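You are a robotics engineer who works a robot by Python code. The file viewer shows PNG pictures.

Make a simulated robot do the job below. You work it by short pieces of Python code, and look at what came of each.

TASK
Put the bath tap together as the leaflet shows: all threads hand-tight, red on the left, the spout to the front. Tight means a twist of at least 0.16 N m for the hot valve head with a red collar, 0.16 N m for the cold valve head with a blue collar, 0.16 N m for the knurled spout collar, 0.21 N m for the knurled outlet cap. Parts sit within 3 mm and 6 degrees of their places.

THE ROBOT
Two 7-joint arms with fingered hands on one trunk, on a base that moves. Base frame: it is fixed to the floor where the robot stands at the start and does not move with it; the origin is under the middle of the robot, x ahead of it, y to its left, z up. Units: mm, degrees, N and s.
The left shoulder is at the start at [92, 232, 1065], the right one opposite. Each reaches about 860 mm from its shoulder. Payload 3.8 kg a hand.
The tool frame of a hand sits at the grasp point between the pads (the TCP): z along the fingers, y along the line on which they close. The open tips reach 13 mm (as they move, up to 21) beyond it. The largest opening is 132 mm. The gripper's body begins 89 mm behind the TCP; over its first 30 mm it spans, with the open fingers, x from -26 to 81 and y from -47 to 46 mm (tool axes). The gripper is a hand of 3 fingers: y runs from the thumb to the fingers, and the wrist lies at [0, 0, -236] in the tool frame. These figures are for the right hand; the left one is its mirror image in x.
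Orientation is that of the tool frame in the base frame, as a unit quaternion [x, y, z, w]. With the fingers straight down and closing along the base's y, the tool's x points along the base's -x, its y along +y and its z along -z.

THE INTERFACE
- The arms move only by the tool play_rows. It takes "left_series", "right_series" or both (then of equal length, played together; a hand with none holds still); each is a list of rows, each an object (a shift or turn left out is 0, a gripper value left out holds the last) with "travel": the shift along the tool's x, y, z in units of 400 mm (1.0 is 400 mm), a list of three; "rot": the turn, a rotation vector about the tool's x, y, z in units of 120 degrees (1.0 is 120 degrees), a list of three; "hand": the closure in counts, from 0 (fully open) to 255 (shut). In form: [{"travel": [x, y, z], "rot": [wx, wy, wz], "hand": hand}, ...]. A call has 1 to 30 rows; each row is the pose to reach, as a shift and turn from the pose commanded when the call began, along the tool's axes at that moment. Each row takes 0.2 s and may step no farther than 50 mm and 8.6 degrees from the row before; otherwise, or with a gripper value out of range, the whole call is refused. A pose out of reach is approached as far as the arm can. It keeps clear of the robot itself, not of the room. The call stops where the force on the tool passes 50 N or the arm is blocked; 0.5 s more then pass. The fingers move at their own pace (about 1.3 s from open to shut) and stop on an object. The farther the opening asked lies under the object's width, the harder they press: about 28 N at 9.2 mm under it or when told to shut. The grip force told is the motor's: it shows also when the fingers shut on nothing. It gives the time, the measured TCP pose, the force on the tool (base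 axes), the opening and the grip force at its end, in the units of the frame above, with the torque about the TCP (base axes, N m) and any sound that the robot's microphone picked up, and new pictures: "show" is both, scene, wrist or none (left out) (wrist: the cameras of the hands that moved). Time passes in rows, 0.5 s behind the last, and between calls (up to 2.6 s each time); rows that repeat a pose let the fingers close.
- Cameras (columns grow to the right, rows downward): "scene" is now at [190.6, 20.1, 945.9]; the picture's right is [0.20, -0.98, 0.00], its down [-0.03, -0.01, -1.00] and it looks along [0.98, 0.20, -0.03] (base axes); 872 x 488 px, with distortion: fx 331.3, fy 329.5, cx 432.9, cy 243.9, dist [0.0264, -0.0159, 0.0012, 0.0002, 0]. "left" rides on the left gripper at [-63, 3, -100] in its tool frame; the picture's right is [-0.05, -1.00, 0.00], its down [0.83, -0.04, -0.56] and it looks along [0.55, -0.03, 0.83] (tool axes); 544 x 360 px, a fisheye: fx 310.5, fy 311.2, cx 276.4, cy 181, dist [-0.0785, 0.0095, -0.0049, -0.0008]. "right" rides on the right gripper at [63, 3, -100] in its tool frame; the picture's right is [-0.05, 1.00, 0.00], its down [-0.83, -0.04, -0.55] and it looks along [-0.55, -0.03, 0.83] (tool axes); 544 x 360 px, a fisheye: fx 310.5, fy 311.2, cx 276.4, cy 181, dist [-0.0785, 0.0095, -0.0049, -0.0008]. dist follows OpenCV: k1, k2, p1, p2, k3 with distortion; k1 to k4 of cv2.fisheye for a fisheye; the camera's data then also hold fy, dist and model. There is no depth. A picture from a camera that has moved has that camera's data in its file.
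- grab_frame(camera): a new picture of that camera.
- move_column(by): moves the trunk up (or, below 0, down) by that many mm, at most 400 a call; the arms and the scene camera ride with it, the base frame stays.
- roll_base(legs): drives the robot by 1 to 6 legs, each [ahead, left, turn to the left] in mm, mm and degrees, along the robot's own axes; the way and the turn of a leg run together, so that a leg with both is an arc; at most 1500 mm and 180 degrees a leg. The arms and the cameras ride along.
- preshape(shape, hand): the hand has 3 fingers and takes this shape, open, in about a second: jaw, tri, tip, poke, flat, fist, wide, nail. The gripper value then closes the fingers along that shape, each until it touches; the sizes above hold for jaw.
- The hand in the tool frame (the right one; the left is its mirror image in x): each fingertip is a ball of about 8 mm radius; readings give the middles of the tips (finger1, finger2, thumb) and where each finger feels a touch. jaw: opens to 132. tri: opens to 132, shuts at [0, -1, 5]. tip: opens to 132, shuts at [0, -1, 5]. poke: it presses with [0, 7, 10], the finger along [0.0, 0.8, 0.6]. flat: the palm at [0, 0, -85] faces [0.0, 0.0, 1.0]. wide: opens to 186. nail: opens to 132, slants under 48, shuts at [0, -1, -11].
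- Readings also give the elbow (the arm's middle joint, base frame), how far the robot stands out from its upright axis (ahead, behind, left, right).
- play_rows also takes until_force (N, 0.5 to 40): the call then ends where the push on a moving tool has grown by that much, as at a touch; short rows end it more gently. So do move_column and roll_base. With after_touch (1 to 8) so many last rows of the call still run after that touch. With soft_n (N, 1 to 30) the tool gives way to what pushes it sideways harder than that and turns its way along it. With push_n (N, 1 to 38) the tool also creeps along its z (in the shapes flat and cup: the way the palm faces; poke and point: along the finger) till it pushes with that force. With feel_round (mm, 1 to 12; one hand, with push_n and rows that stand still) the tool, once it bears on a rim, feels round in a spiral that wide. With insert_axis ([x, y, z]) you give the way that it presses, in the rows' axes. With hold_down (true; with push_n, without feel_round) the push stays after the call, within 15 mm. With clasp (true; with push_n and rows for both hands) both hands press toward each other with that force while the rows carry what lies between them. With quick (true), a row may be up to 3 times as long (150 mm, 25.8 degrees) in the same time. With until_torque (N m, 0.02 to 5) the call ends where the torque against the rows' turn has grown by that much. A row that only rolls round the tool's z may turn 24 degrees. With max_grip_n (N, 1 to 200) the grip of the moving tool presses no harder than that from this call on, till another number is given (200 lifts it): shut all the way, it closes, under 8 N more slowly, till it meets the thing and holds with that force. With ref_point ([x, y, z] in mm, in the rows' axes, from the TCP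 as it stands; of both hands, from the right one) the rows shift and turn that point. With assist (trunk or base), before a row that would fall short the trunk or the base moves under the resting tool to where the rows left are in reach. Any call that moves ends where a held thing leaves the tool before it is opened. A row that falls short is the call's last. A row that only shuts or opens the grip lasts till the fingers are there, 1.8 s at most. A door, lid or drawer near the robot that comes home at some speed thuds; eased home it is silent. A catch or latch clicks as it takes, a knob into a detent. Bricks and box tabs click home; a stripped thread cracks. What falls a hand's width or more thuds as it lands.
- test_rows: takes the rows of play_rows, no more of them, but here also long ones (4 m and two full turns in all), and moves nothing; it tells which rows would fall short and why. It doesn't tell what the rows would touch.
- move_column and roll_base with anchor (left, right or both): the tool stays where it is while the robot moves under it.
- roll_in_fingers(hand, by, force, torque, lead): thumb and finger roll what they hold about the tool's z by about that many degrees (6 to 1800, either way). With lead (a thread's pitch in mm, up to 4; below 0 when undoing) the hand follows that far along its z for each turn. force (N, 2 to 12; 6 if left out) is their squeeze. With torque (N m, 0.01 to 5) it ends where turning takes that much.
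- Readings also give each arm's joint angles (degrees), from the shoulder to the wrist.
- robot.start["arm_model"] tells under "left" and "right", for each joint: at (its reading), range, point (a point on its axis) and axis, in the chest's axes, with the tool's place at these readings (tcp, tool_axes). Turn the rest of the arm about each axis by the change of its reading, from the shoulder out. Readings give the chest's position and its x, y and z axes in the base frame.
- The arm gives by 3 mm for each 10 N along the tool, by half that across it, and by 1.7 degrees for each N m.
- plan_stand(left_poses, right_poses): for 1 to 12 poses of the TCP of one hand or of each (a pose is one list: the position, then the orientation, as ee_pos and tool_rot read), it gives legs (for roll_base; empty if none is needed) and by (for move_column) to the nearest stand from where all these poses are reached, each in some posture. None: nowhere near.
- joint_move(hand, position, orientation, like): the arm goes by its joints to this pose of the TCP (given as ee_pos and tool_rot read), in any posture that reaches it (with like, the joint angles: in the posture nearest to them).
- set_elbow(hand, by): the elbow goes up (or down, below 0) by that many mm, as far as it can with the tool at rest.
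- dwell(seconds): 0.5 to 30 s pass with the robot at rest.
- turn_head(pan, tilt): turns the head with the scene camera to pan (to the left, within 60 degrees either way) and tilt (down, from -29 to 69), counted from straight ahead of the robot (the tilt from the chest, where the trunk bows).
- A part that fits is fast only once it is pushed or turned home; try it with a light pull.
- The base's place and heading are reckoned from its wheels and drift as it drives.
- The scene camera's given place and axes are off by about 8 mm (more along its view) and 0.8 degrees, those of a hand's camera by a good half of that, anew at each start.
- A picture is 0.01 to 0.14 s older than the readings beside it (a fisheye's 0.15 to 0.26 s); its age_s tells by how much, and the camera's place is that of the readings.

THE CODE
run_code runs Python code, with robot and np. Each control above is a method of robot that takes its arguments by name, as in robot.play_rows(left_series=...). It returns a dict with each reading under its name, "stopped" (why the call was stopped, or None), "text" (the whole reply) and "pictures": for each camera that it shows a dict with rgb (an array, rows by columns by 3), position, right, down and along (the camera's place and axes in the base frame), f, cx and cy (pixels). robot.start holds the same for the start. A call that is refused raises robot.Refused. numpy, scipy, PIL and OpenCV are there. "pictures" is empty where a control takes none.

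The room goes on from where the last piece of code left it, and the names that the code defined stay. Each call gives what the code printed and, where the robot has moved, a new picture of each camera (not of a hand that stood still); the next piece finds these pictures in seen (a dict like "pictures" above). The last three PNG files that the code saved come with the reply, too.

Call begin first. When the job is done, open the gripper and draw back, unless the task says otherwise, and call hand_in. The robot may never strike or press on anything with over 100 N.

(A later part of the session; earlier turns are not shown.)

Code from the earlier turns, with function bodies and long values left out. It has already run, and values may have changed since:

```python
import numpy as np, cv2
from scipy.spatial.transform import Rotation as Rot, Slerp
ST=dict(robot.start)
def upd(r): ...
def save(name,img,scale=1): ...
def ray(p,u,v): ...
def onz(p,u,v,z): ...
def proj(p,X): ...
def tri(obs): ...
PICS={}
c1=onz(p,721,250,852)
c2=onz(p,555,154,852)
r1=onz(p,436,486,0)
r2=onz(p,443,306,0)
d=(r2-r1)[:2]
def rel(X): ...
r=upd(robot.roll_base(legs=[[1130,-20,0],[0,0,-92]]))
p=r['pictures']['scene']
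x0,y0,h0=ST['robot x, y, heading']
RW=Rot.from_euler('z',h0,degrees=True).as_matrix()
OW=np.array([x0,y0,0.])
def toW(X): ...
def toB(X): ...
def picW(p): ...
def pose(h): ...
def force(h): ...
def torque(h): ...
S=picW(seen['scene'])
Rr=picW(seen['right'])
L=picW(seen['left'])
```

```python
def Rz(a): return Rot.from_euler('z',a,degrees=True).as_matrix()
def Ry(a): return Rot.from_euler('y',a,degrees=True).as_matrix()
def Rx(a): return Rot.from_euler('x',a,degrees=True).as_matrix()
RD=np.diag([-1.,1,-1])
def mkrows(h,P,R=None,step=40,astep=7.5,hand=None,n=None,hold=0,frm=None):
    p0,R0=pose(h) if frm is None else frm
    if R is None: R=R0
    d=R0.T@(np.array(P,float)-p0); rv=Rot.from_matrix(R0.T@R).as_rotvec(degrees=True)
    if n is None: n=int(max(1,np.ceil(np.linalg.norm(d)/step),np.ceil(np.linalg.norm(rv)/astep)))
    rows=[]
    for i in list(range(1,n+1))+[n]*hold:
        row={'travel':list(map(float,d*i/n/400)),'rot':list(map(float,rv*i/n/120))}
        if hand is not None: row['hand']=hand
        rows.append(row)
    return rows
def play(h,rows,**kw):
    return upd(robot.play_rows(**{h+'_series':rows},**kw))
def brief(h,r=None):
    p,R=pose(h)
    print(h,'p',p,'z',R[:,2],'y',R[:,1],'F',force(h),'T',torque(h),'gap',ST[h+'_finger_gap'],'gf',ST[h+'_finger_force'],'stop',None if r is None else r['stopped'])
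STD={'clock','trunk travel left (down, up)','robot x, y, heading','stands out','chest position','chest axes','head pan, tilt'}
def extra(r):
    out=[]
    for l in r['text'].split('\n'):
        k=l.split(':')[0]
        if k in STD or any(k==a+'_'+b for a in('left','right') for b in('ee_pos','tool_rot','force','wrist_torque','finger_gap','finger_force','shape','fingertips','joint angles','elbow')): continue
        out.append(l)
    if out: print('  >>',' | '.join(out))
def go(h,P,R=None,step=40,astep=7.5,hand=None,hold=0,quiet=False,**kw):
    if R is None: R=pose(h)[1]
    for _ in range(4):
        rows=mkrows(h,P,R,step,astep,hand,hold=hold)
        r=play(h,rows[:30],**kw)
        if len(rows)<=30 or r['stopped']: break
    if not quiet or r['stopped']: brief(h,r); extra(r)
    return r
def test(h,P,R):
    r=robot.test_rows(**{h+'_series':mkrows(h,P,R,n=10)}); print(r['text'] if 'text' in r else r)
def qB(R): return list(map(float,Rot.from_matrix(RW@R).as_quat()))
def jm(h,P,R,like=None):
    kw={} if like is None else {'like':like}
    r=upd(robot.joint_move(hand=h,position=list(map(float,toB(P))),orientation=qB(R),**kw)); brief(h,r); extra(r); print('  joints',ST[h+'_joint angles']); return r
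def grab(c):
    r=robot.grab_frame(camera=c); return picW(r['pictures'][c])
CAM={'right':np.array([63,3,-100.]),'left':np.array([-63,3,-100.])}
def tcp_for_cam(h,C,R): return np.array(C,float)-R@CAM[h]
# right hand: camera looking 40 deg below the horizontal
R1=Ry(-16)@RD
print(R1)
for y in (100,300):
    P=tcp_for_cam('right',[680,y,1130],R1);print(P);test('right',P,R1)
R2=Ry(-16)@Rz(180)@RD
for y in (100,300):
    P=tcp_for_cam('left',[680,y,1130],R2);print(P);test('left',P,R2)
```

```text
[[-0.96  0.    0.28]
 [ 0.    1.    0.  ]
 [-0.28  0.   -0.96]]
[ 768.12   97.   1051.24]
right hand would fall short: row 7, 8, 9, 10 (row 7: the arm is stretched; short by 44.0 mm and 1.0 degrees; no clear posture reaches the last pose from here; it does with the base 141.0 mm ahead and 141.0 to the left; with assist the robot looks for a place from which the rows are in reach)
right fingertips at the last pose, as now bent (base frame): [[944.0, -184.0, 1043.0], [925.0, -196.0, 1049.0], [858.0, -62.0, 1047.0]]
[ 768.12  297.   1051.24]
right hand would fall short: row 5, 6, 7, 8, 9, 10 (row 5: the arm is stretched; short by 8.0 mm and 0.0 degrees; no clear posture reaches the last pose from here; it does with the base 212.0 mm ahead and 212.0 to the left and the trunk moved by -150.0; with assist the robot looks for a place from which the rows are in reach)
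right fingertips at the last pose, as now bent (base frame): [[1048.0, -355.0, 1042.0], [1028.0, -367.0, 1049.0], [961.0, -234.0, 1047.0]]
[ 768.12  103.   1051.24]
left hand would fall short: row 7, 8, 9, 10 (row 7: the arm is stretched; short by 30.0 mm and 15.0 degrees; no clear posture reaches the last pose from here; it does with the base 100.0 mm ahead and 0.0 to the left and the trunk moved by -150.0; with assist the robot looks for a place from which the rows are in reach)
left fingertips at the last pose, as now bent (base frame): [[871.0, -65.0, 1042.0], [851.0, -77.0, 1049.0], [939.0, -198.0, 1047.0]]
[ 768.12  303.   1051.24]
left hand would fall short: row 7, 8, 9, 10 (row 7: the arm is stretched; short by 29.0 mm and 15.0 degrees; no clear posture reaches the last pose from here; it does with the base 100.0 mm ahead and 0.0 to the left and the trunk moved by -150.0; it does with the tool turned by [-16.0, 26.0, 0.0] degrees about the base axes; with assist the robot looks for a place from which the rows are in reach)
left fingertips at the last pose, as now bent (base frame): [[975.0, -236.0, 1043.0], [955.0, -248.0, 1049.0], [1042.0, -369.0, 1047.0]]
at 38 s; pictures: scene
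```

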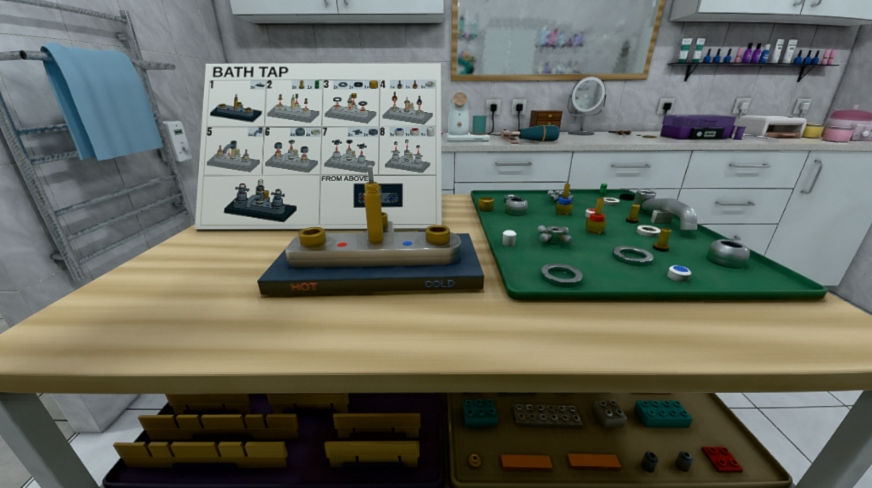

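```python
Rl=Rz(90)@RD
test('left',[300,450,1150],Rl)
r=go('left',[300,450,1150],Rl)
print(ST['left_joint angles'])
p=grab('left');save('a.png',p['rgb'],2);PICS['prof']=p
print(p['position'],p['along'])
```

```text
every row is in reach
left fingertips at the last pose, as now bent (base frame): [[1550.0, -159.0, 1145.0], [1538.0, -139.0, 1145.0], [1417.0, -226.0, 1146.0]]
left p [ 303.61  449.19 1151.4 ] z [ 0. -0. -1.] y [-1. -0. -0.] F [0.28 0.65 0.7 ] T [-0.04  0.01 -0.03] gap 131.9 gf 0.1 stop None
  >> left joints allow a turn about the tool's z of: [190.0, -140.0]
[119.8, 112.8, -90.3, 112.3, -66.9, 104.6, 25.4]
[ 298.9   510.73 1252.  ] [ 0.04 -0.55 -0.83]
at 41 s; pictures: scene, left, a.png
```

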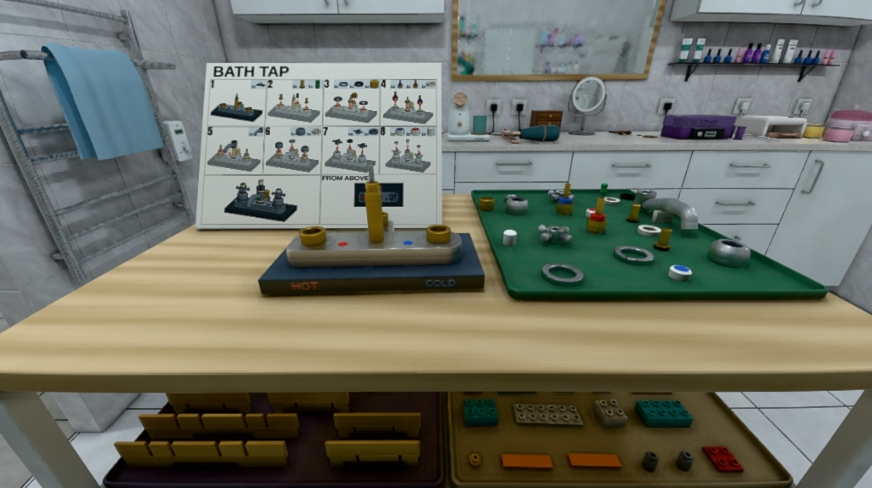

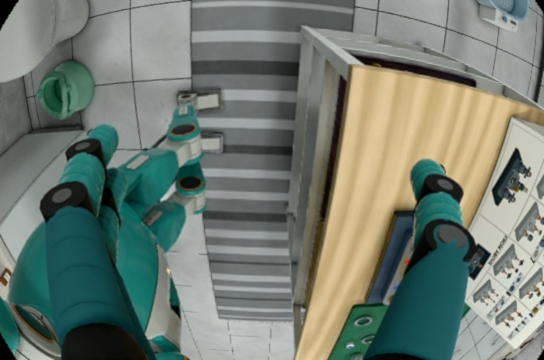

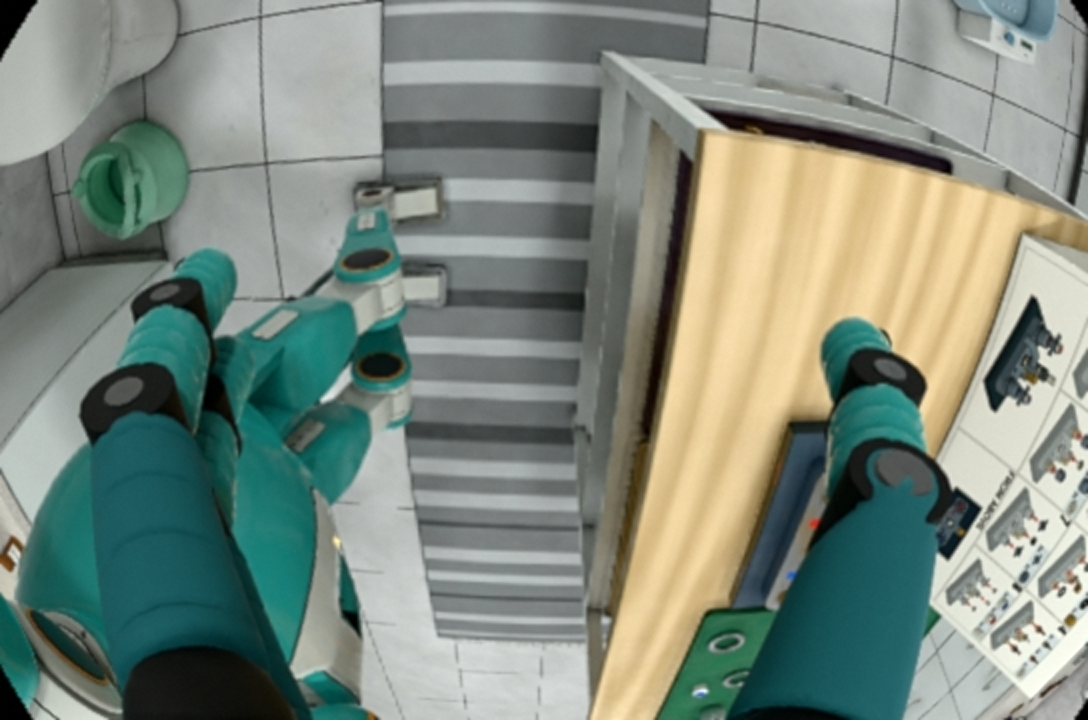

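```python
def ony(p,u,v,y):
    o,d=ray(p,u,v); return o+d*(y-o[1])/d[1]
p=PICS['prof']
print('toe',onz(p,224,99,10),onz(p,224,142,10))
print('knee',ony(p,203,145,90),ony(p,206,200,-90))
print('belly',ony(p,170,270,0),ony(p,181,330,0),ony(p,180,355,0))
print('table',onz(p,350,66,852),onz(p,296,355,852),'leg',onz(p,301,27,0))
for by in (0,):
    print(robot.plan_stand(right_poses=[list(toB([900,-300,880]))+qB(RD),list(toB([580,160,930]))+qB(RD),list(toB([580,80,1060]))+qB(RD)]))
```

```text
toe [106.46  88.7   10.  ] [ 103.77 -117.     10.  ]
knee [107.43  90.   443.44] [110.94 -90.   475.94]
belly [100.45   0.   847.27] [153.02   0.   992.81] [ 159.56    0.   1047.31]
table [403.19 433.32 852.  ] [ 415.12 -407.62  852.  ] leg [407.65 414.57   0.  ]
{'stopped': None, 'text': 'legs: None\nby: None', 'legs': None, 'by': None, 'pictures': {}}
at 41 s; pictures: scene
```

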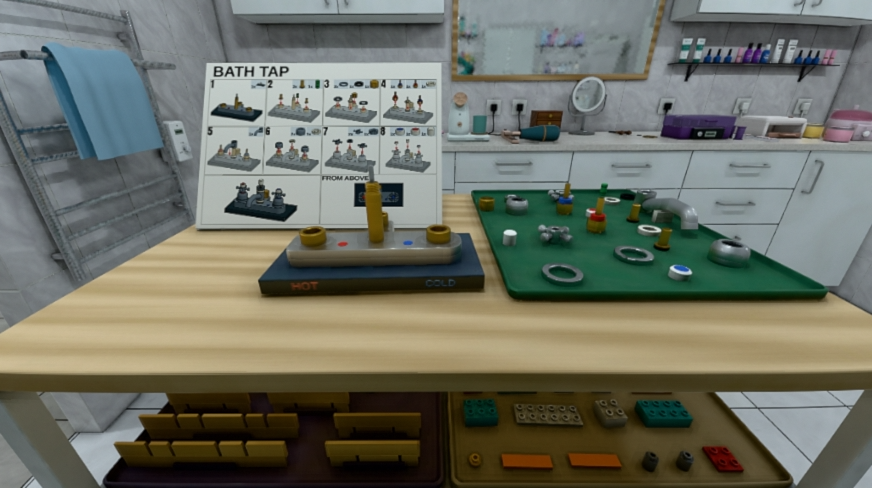

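```python
r=upd(robot.roll_base(legs=[[200,0,0]]));extra(r);print(r['stopped'],ST['robot x, y, heading'])
def basepos(): 
    x,y,h=ST['robot x, y, heading']; return toW([x,y,0])[:2],h-h0
print(basepos())
for y in (100,300):
    P=tcp_for_cam('right',[680,y,1130],R1);print(P);test('right',P,R1)
for y in (100,300):
    P=tcp_for_cam('left',[680,y,1130],R2);print(P);test('left',P,R2)
```

```text
>> stops so far: 1 | stopped in leg 1: the robot was blocked (the scanner: something stands in the base's way); the commanded pose is now the measured one
stopped in leg 1: the robot was blocked (the scanner: something stands in the base's way); the commanded pose is now the measured one [1393.8, 280.4, -148.9]
(array([132.99,   5.51]), -0.09999999999999432)
[ 768.12   97.   1051.24]
right hand would fall short: row 10 (row 10: the arm is stretched; short by 26.0 mm and 1.0 degrees; the last pose is in reach with the trunk moved by -50.0 mm; with assist the robot looks for a place from which the rows are in reach)
right fingertips at the last pose, as now bent (base frame): [[945.0, -185.0, 1044.0], [926.0, -197.0, 1051.0], [858.0, -63.0, 1048.0]]
[ 768.12  297.   1051.24]
right hand would fall short: row 7, 8, 9, 10 (row 7: the arm is stretched; short by 30.0 mm and 1.0 degrees; no clear posture reaches the last pose from here; it does with the base 141.0 mm ahead and 141.0 to the left; with assist the robot looks for a place from which the rows are in reach)
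right fingertips at the last pose, as now bent (base frame): [[1049.0, -356.0, 1044.0], [1029.0, -368.0, 1051.0], [962.0, -235.0, 1048.0]]
[ 768.12  103.   1051.24]
every row is in reach
left fingertips at the last pose, as now bent (base frame): [[871.0, -64.0, 1043.0], [852.0, -76.0, 1050.0], [939.0, -197.0, 1047.0]]
[ 768.12  303.   1051.24]
every row is in reach
left fingertips at the last pose, as now bent (base frame): [[975.0, -235.0, 1043.0], [955.0, -247.0, 1050.0], [1042.0, -368.0, 1048.0]]
at 46 s; pictures: scene, right, left
```

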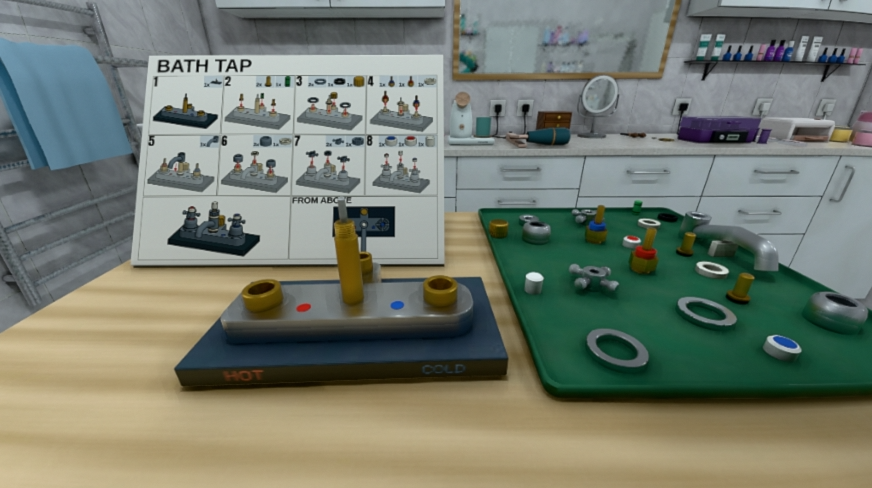

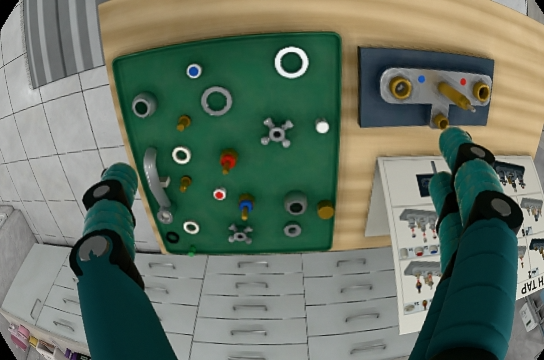

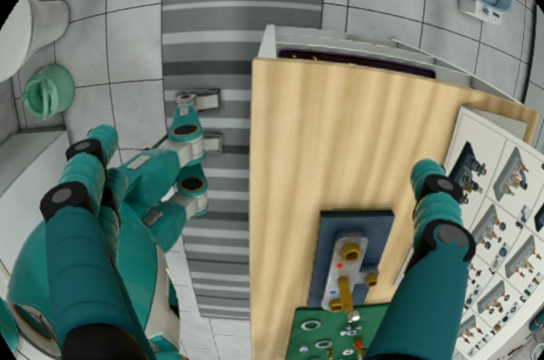

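```python
PICS['S2']=picW(seen['scene']);PICS['R2']=picW(seen['right']);PICS['L2']=picW(seen['left'])
r=go('left',[600,330,1150],R2)
print(ST['left_joint angles'])
r=go('left',tcp_for_cam('left',[660,300,1130],R2),R2)
p=grab('left');PICS['lf0']=p
save('a.png',p['rgb'][::-1,::-1].copy(),2)
print(p['position'],p['along'])
```

```text
left p [ 599.7   329.26 1152.  ] z [ 0.28 -0.   -0.96] y [-0. -1.  0.] F [0.41 0.68 0.  ] T [-0.03  0.02  0.02] gap 131.9 gf 0.0 stop None
  >> left joints allow a turn about the tool's z of: [300.0, -40.0] | stops so far: 1
[118.2, 87.5, -92.2, 104.6, -74.8, 82.4, 130.2]
left p [ 749.65  306.02 1048.7 ] z [ 0.27 -0.   -0.96] y [ 0. -1.  0.] F [ 0.62 -0.14  0.6 ] T [-0.02  0.   -0.01] gap 131.9 gf 0.1 stop None
  >> left joints allow a turn about the tool's z of: [290.0, -50.0] | stops so far: 1
[ 661.86  300.04 1126.8 ] [ 0.76  0.03 -0.65]
at 51 s; pictures: scene, left, a.png
```

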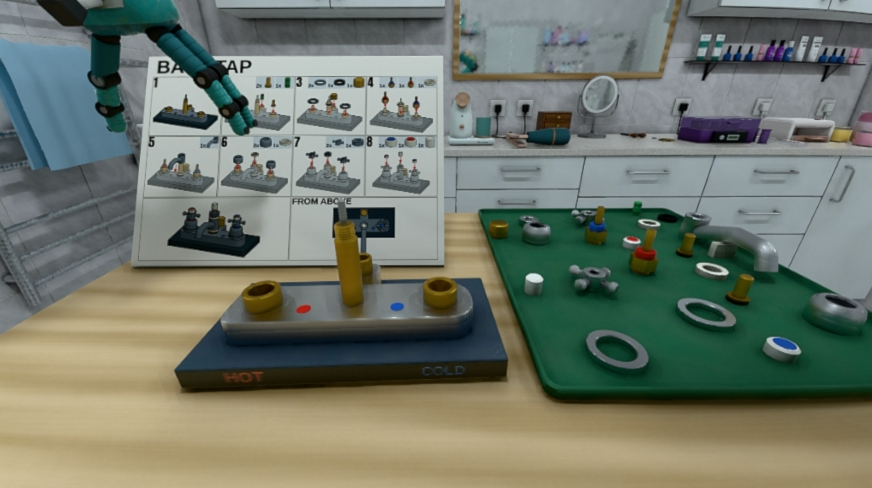

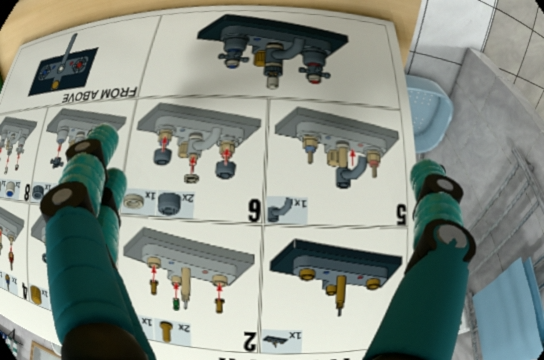

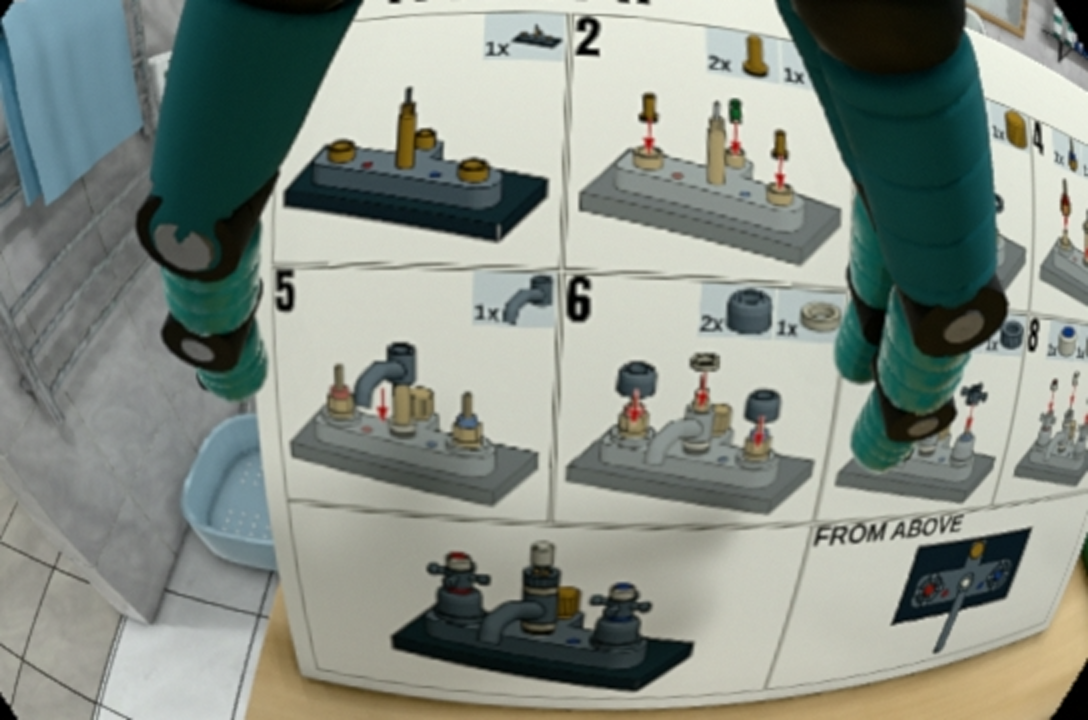

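```python
S=PICS['S2']
tl=tri([(PICS['S1'],206,64),(S,149,56),(PICS['L2'],543,134)]);print(tl)
tr=tri([(PICS['S1'],441,63),(S,443,55),(PICS['R2'],400,333)]);print(tr)
print(onz(S,132,265,853),onz(S,444,265,853))
LO=np.array([738,410,853.]);LU=np.array([0,-1.,0]);LV=np.array([0.46,0,0.888]);LN=np.array([-0.888,0,0.46])
def flat(p,O,U,V,u0,u1,v0,v1,res):
    us=np.arange(u0,u1,res);vs=np.arange(v1,v0,-res)
    uu,vv=np.meshgrid(us,vs);X=O+uu.reshape(-1,1)*U+vv.reshape(-1,1)*V
    px=proj(p,X).astype(np.float32).reshape(len(vs),len(us),2)
    return cv2.remap(p['rgb'],px[...,0],px[...,1],cv2.INTER_CUBIC)
Rv=Ry(-20)@Rz(180)@RD
outs=[]
for i,(u,v) in enumerate([(160,225),(265,225),(360,225)]):
    C=LO+u*LU+(v+12)*LV+158*LN
    r=go('left',tcp_for_cam('left',C,Rv),Rv,hold=2)
    p=grab('left');PICS['lf_%d'%i]=p
    outs.append(flat(p,LO,LU,LV,u-65,u+65,v-140,v+60,0.22))
save('a.png',np.hstack(outs))
```

```text
(array([ 795.51,  386.83, 1076.87]), [40.9, 46.8, 87.5])
(array([ 886.03,   -5.52, 1117.66]), [5.9, 4.0, 9.9])
[738.8  412.23 853.  ] [739.29  -9.97 853.  ]
left p [ 797.48  255.08 1062.8 ] z [ 0.35  0.   -0.94] y [-0. -1. -0.] F [-0.82 -0.2   0.3 ] T [-0.04  0.01  0.  ] gap 131.9 gf 0.1 stop None
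  >> left_mean force: [-0.4, 0.04, 0.16] | right_mean force: [-0.13, 0.13, 0.09] | left joints allow a turn about the tool's z of: [290.0, -50.0] | stops so far: 1
left p [ 802.42  146.05 1063.2 ] z [ 0.34  0.   -0.94] y [-0. -1. -0.] F [-0.25  0.74 -0.5 ] T [0.01 0.01 0.02] gap 131.9 gf 0.0 stop None
  >> left_mean force: [-0.83, 0.15, -0.16] | right_mean force: [0.13, -0.37, 0.25] | left joints allow a turn about the tool's z of: [300.0, -40.0] | stops so far: 1
left p [ 800.84   51.37 1066.4 ] z [ 0.34  0.   -0.94] y [ 0. -1. -0.] F [ 0.79 -0.83  1.2 ] T [-0.    0.04 -0.03] gap 131.9 gf 0.0 stop None
  >> left_mean force: [0.26, -0.17, 0.11] | right_mean force: [0.18, -0.15, 0.28] | left joints allow a turn about the tool's z of: [300.0, -40.0] | stops so far: 1
at 55 s; pictures: scene, left, a.png
```

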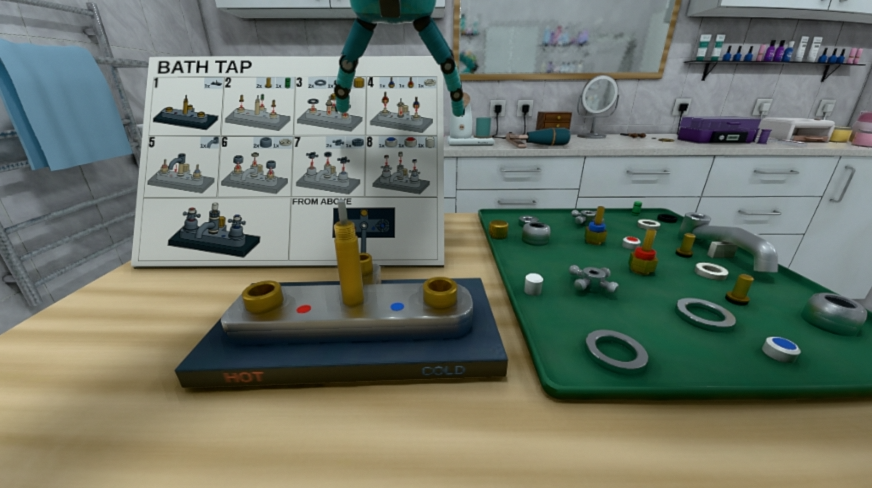

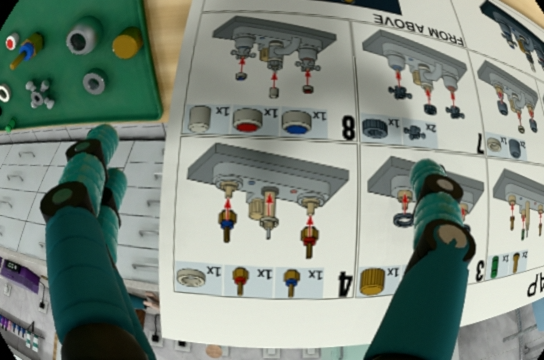

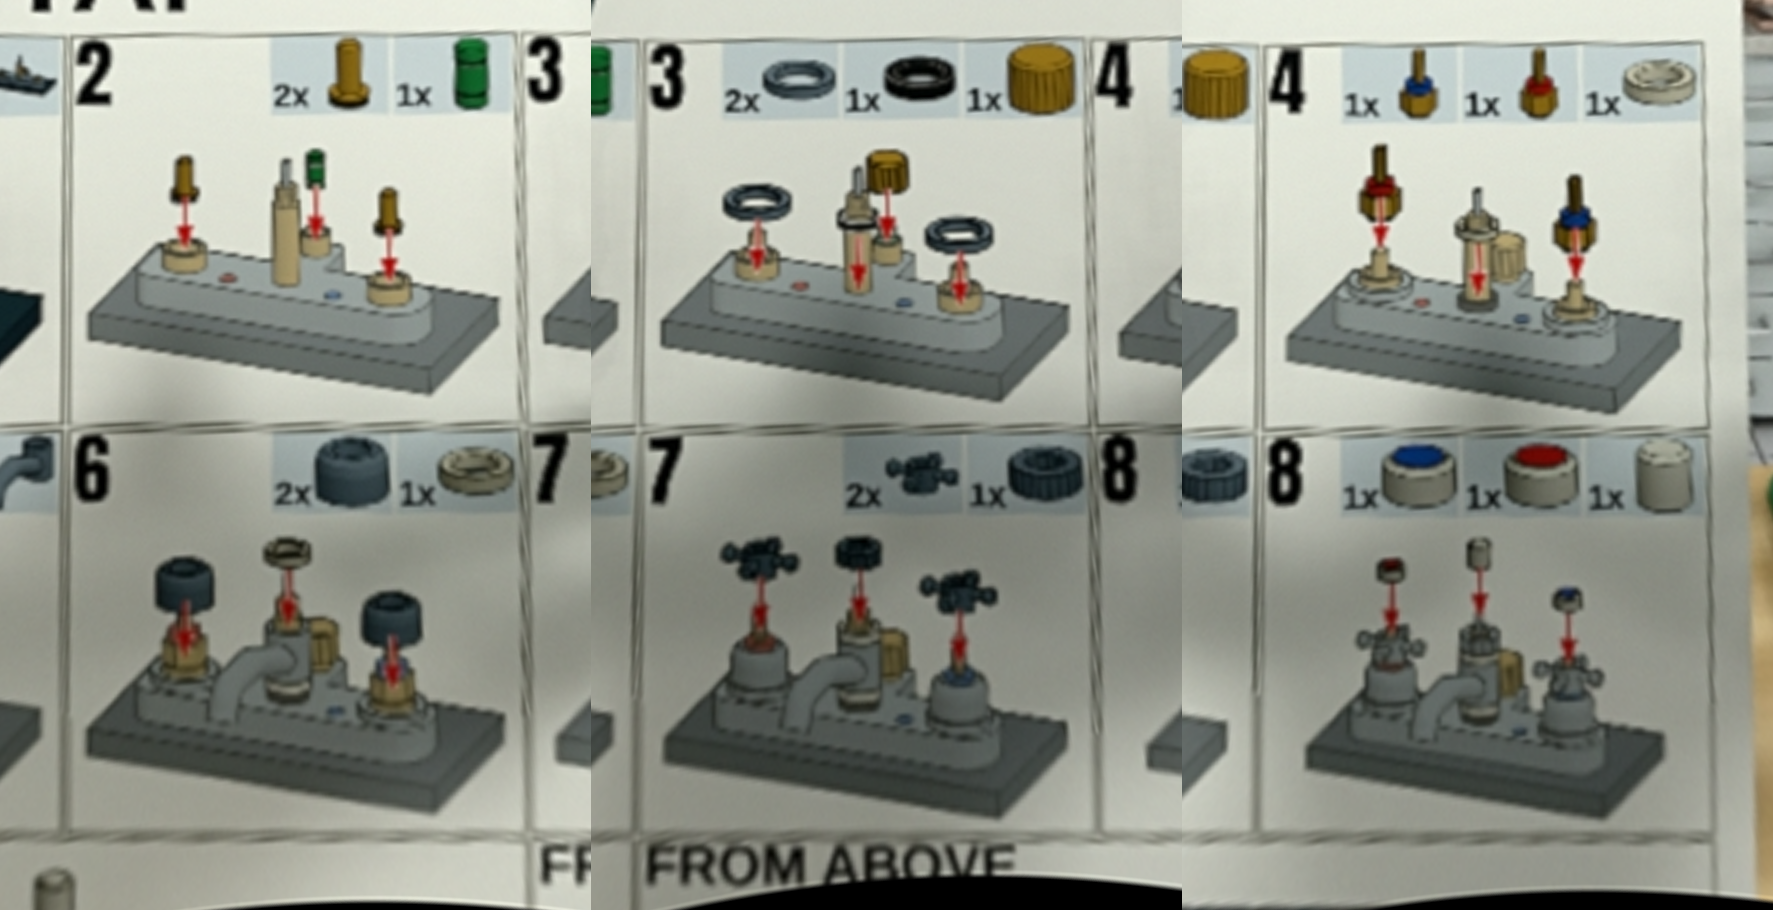

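```python
outs=[]
Rv=Ry(-16)@Rz(180)@RD
for i,(u,v) in enumerate([(320,130),(100,130)]):
    C=LO+u*LU+(v+15)*LV+160*LN
    P=tcp_for_cam('left',C,Rv);print(P,(P-LO)@LN)
    r=go('left',P,Rv,hold=2)
    p=grab('left');PICS['lf_b%d'%i]=p
    outs.append(flat(p,LO,LU,LV,u-95,u+95,0,190,0.22))
save('a.png',np.hstack(outs))
```

```text
[750.74  93.   976.6 ] 45.539551044291095
left p [747.54  92.31 976.5 ] z [ 0.28 -0.   -0.96] y [-0. -1.  0.] F [-0.53  0.09 -0.4 ] T [-0.02  0.03  0.01] gap 131.9 gf 0.0 stop None
  >> left_mean force: [0.26, 0.0, -0.34] | right_mean force: [-0.03, 0.33, -0.26] | left joints allow a turn about the tool's z of: [310.0, -30.0] | stops so far: 1
[750.74 313.   976.6 ] 45.539551044291095
left p [755.85 311.04 977.1 ] z [ 0.27 -0.   -0.96] y [-0. -1.  0.] F [0.38 0.24 0.2 ] T [-0.01 -0.05 -0.01] gap 131.9 gf 0.1 stop None
  >> left_mean force: [0.43, -0.37, -0.14] | right_mean force: [-0.35, 0.49, -0.32] | left joints allow a turn about the tool's z of: [290.0, -50.0] | stops so far: 1
at 58 s; pictures: scene, left, a.png
```

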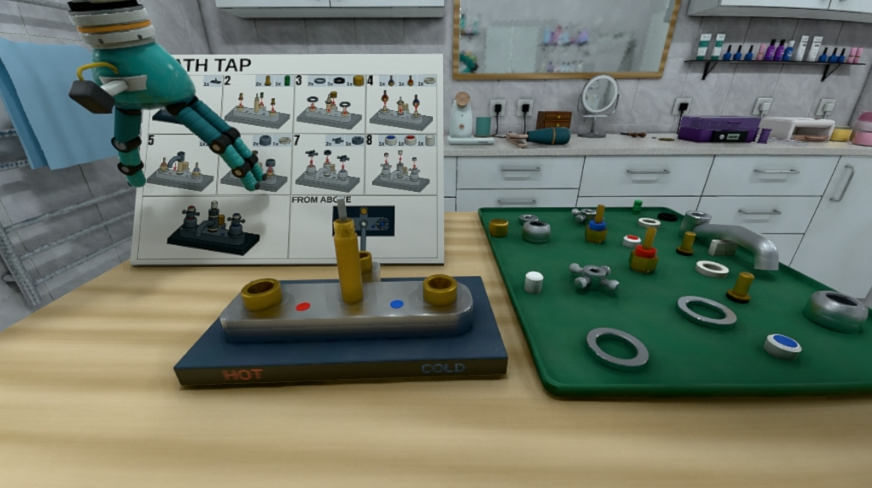

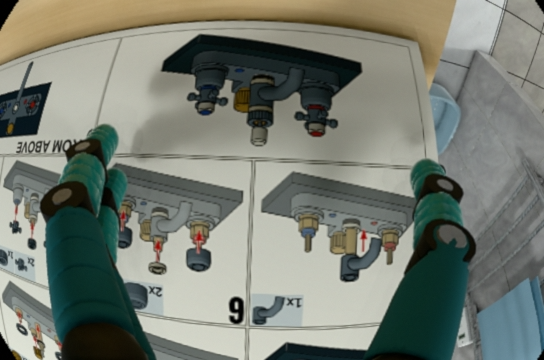

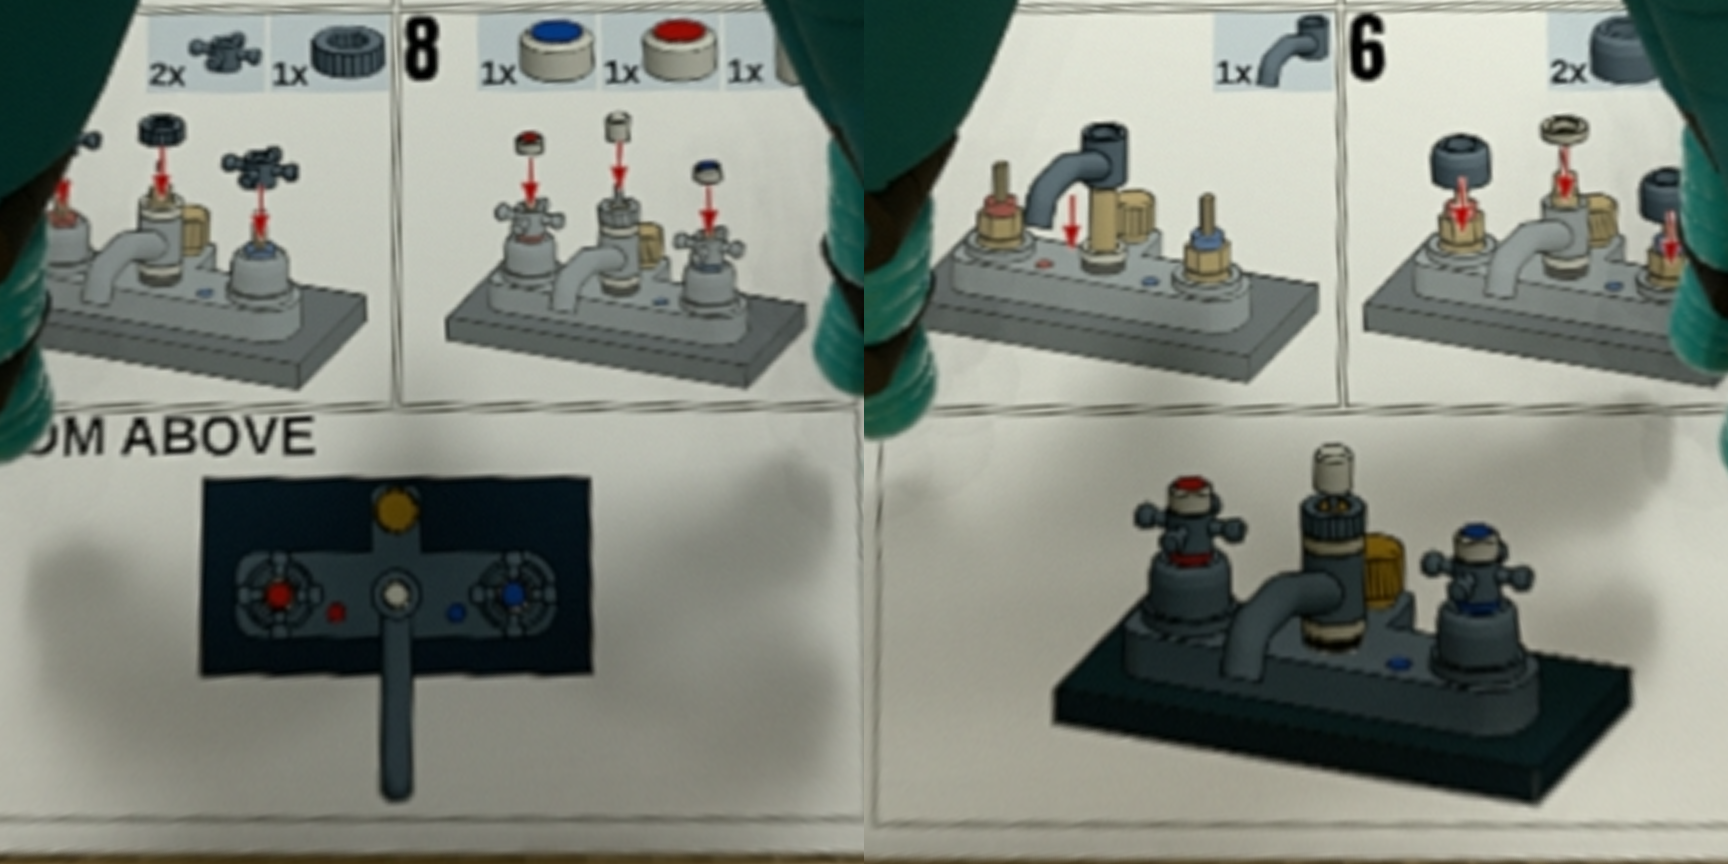

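```python
r=go('left',[680,330,1100],Rv)
r=go('left',[560,330,1130],Rz(90)@RD)
print(ST['right_joint angles'])
SV=[]
for i,P in enumerate([[600,-230,1050],[700,-200,1040],[700,-330,1040]]):
    r=go('right',P,RD,hold=3)
    p=grab('right');SV.append(p);print(ST['right_joint angles'])
    save('%s.png'%'abc'[i],p['rgb'][::-1,::-1].copy(),2)
```

```text
left p [ 677.77  332.49 1098.5 ] z [ 0.27 -0.   -0.96] y [-0. -1.  0.] F [-0.41  0.48  0.  ] T [-0.03  0.02  0.02] gap 131.9 gf 0.0 stop None
  >> left joints allow a turn about the tool's z of: [290.0, -50.0] | stops so far: 1
left p [ 559.96  328.31 1131.5 ] z [-0.    0.01 -1.  ] y [-1.  0.  0.] F [-0.93  0.21  0.2 ] T [-0.02  0.   -0.01] gap 131.9 gf 0.0 stop None
  >> left joints allow a turn about the tool's z of: [210.0, -130.0] | stops so far: 1
[106.6, 60.4, -54.3, 95.8, 113.2, -115.3, -22.7]
right p [ 601.26 -232.62 1051.7 ] z [-0.  0. -1.] y [-0.  1.  0.] F [0.4  0.46 0.9 ] T [-0.    0.01  0.  ] gap 132.0 gf 0.0 stop None
  >> left_mean force: [0.2, -0.2, -0.3] | right_mean force: [-0.23, 0.01, -0.34] | right joints allow a turn about the tool's z of: [210.0, -130.0] | stops so far: 1
[95.7, 68.4, -72.7, 98.4, 102.5, -92.9, -38.6]
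right p [ 701.14 -199.93 1040.4 ] z [-0. -0. -1.] y [-0.  1. -0.] F [-0.26 -0.43 -0.1 ] T [0.02 0.03 0.02] gap 132.0 gf 0.2 stop None
  >> left_mean force: [-0.06, -0.2, -0.15] | right_mean force: [-0.3, -0.4, -0.06] | right joints allow a turn about the tool's z of: [220.0, -120.0] | stops so far: 1
[98.2, 50.2, -75.5, 67.7, 98.8, -93.9, -51.3]
right p [ 695.55 -328.65 1039.4 ] z [ 0.  0. -1.] y [0. 1. 0.] F [ 0.57  0.36 -0.3 ] T [-0.02  0.02  0.04] gap 132.0 gf 0.1 stop None
  >> left_mean force: [-0.21, 0.39, 0.23] | right_mean force: [0.03, 0.18, -0.19] | right joints allow a turn about the tool's z of: [240.0, -100.0] | stops so far: 1
[93.9, 63.1, -75.1, 67.7, 98.6, -93.5, -64.6]
at 67 s; pictures: scene, right, left, a.png, b.png, c.png
```

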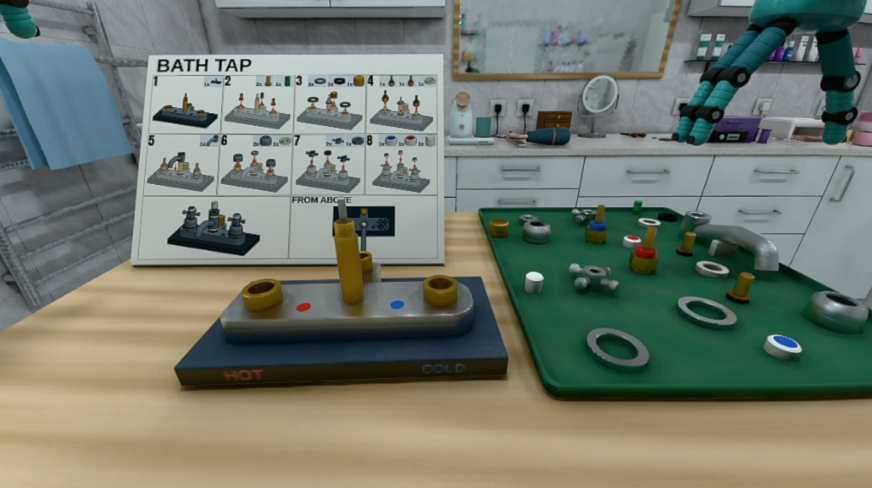

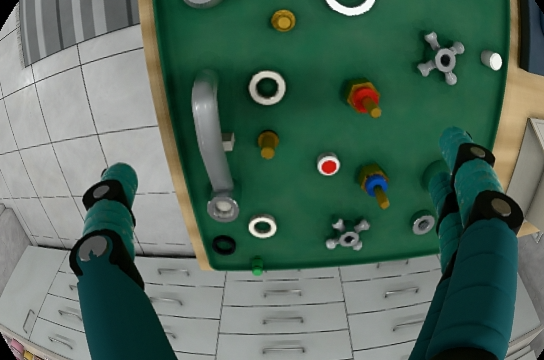

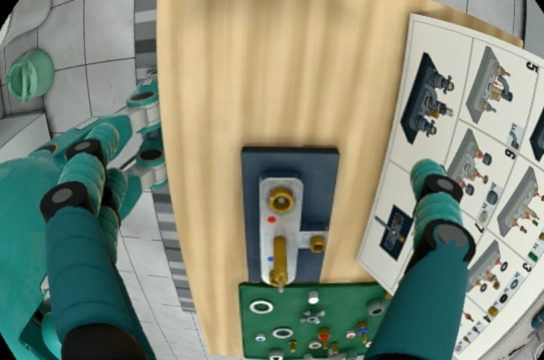

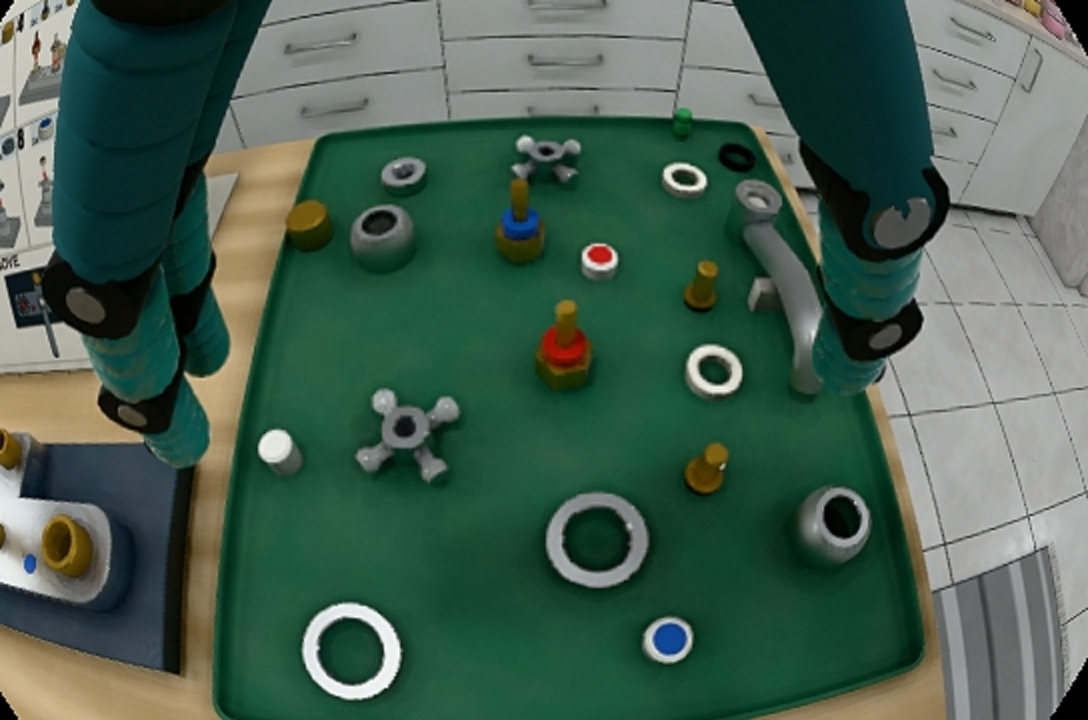

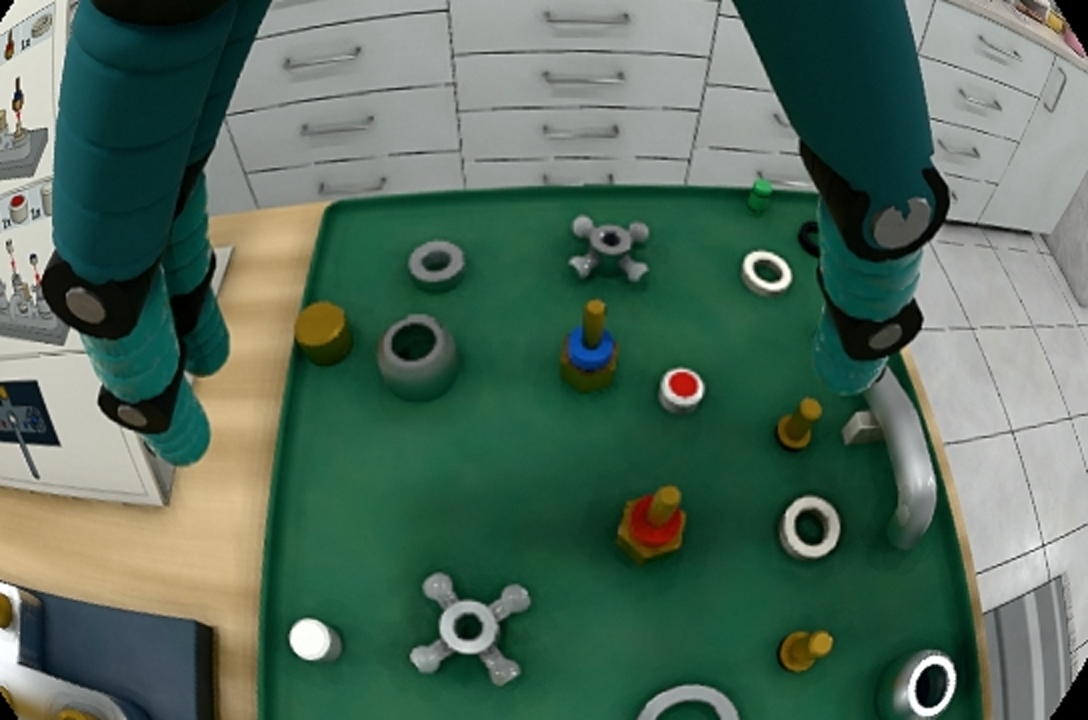

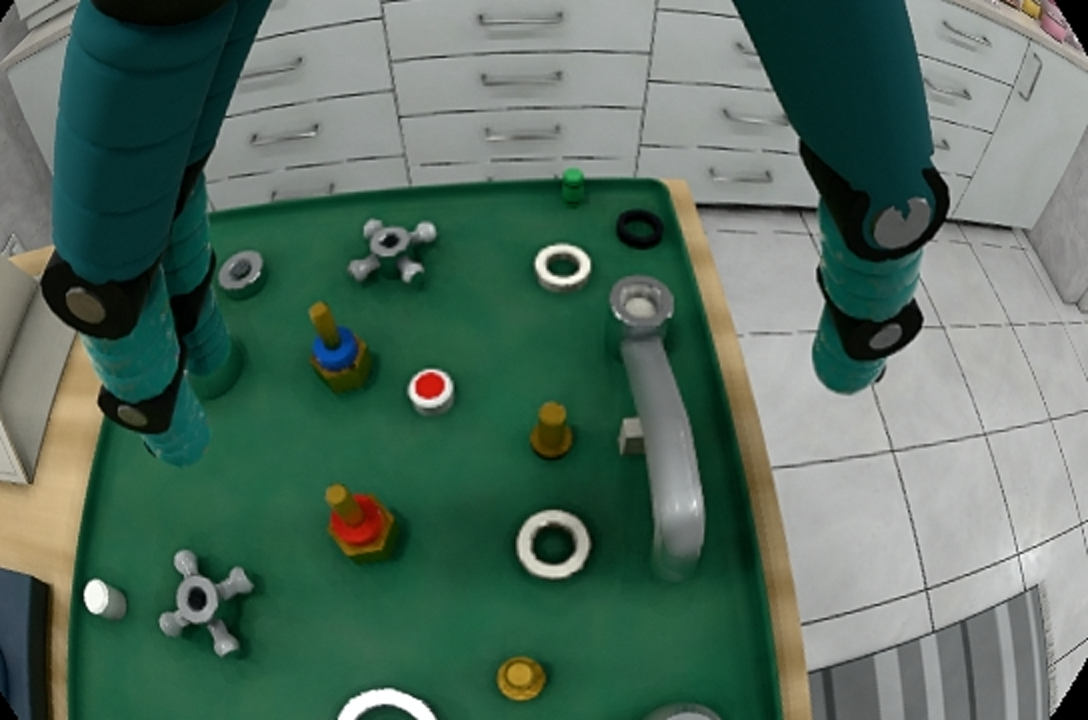

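```python
def lookpose(h,T,yaw,tiltx=0,tilty=0,dist=230):
    R=Rz(yaw)@Ry(tilty)@Rx(tiltx)@RD
    al=np.array([-0.55,-0.03,0.83]) if h=='right' else np.array([0.55,-0.03,0.83])
    C=np.array(T,float)-dist*(R@al)
    return tcp_for_cam(h,C,R),R
CALR=list(SV)
plan=[([640,-280,870],0,0,15,250),([640,-280,870],45,0,0,250),([640,-280,870],90,0,10,260),([640,-270,870],-45,0,10,250),([640,-260,870],-90,0,15,260),
      ([640,-260,870],-30,15,25,240),([620,-260,870],20,-15,-10,280),([590,-120,890],0,0,20,280),([590,-50,890],60,0,15,280),([590,50,900],90,0,0,260),([590,60,900],30,0,0,280),([590,60,900],0,0,15,280)]
for T,yaw,tx,ty,d in plan:
    P,R=lookpose('right',T,yaw,tx,ty,d)
    t=robot.test_rows(right_series=mkrows('right',P,R,n=10))['text'].split('\n')[0]
    print(P,t[:80])
```

```text
[ 595.86 -275.5   993.12] every row is in reach
[ 584.14 -329.5   977.5 ] every row is in reach
[ 635.2  -338.68  997.93] every row is in reach
[ 604.5  -228.14  988.8 ] every row is in reach
[ 644.8  -212.7  1002.56] every row is in reach
[ 610.5  -267.93  986.99] every row is in reach
[ 501.64 -261.06  978.77] every row is in reach
[ 549.77 -114.6  1045.54] every row is in reach
[ 558.51  -93.75 1041.44] every row is in reach
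[ 585.2  -30.  1015.8] every row is in reach
[ 508.49   19.18 1032.4 ] every row is in reach
[ 536.37   65.4  1051.44] every row is in reach
at 67 s; pictures: scene
```

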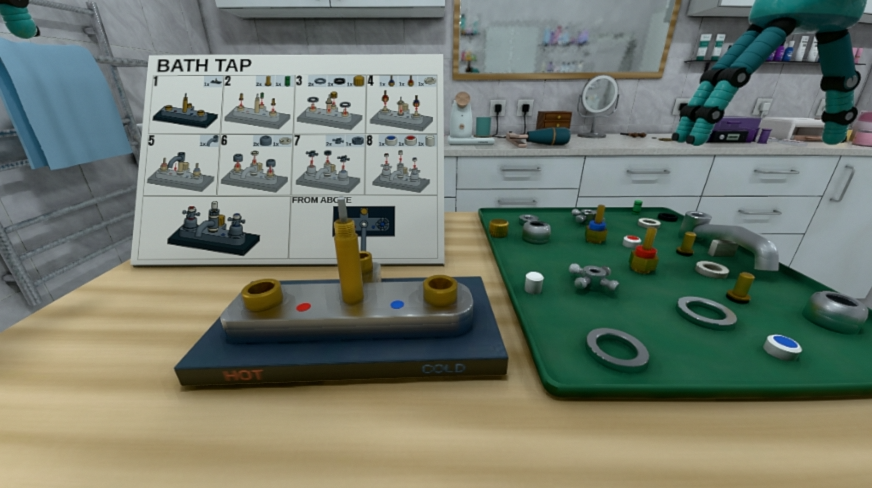

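```python
S=picW(seen['scene']);L=grab('left')
print('pin',tri([(S,342,200),(L,281,290)]))
print('rdot',tri([(S,303.5,307),(L,271.5,219.5)]))
print('bdot',tri([(S,397,304.5),(L,270.5,259)]))
```

```text
pin (array([579.77,  71.73, 995.14]), [0.4, 0.4])
rdot (array([566.22, 111.39, 906.03]), [1.7, 1.7])
bdot (array([567.54,  34.13, 908.45]), [0.7, 0.7])
at 67 s; pictures: none, as the robot has not moved
```

```python
plan=plan[:8]+[([590,-50,890],60,0,15,290),([590,50,900],90,0,0,295),([590,60,900],30,0,0,300),([590,60,900],0,0,15,285)]
for T,yaw,tx,ty,d in plan:
    P,R=lookpose('right',T,yaw,tx,ty,d)
    r=go('right',P,R,hold=4,quiet=True)
    if r['stopped']: break
    CALR.append(grab('right'))
print(len(CALR),basepos())
ims=[p['rgb'] for p in CALR[3:]]
save('a.png',np.vstack([np.hstack(ims[i:i+3]) for i in range(0,12,3)]))
```

```text
15 (array([132.99,   5.51]), -0.09999999999999432)
at 97 s; pictures: scene, right, a.png
```

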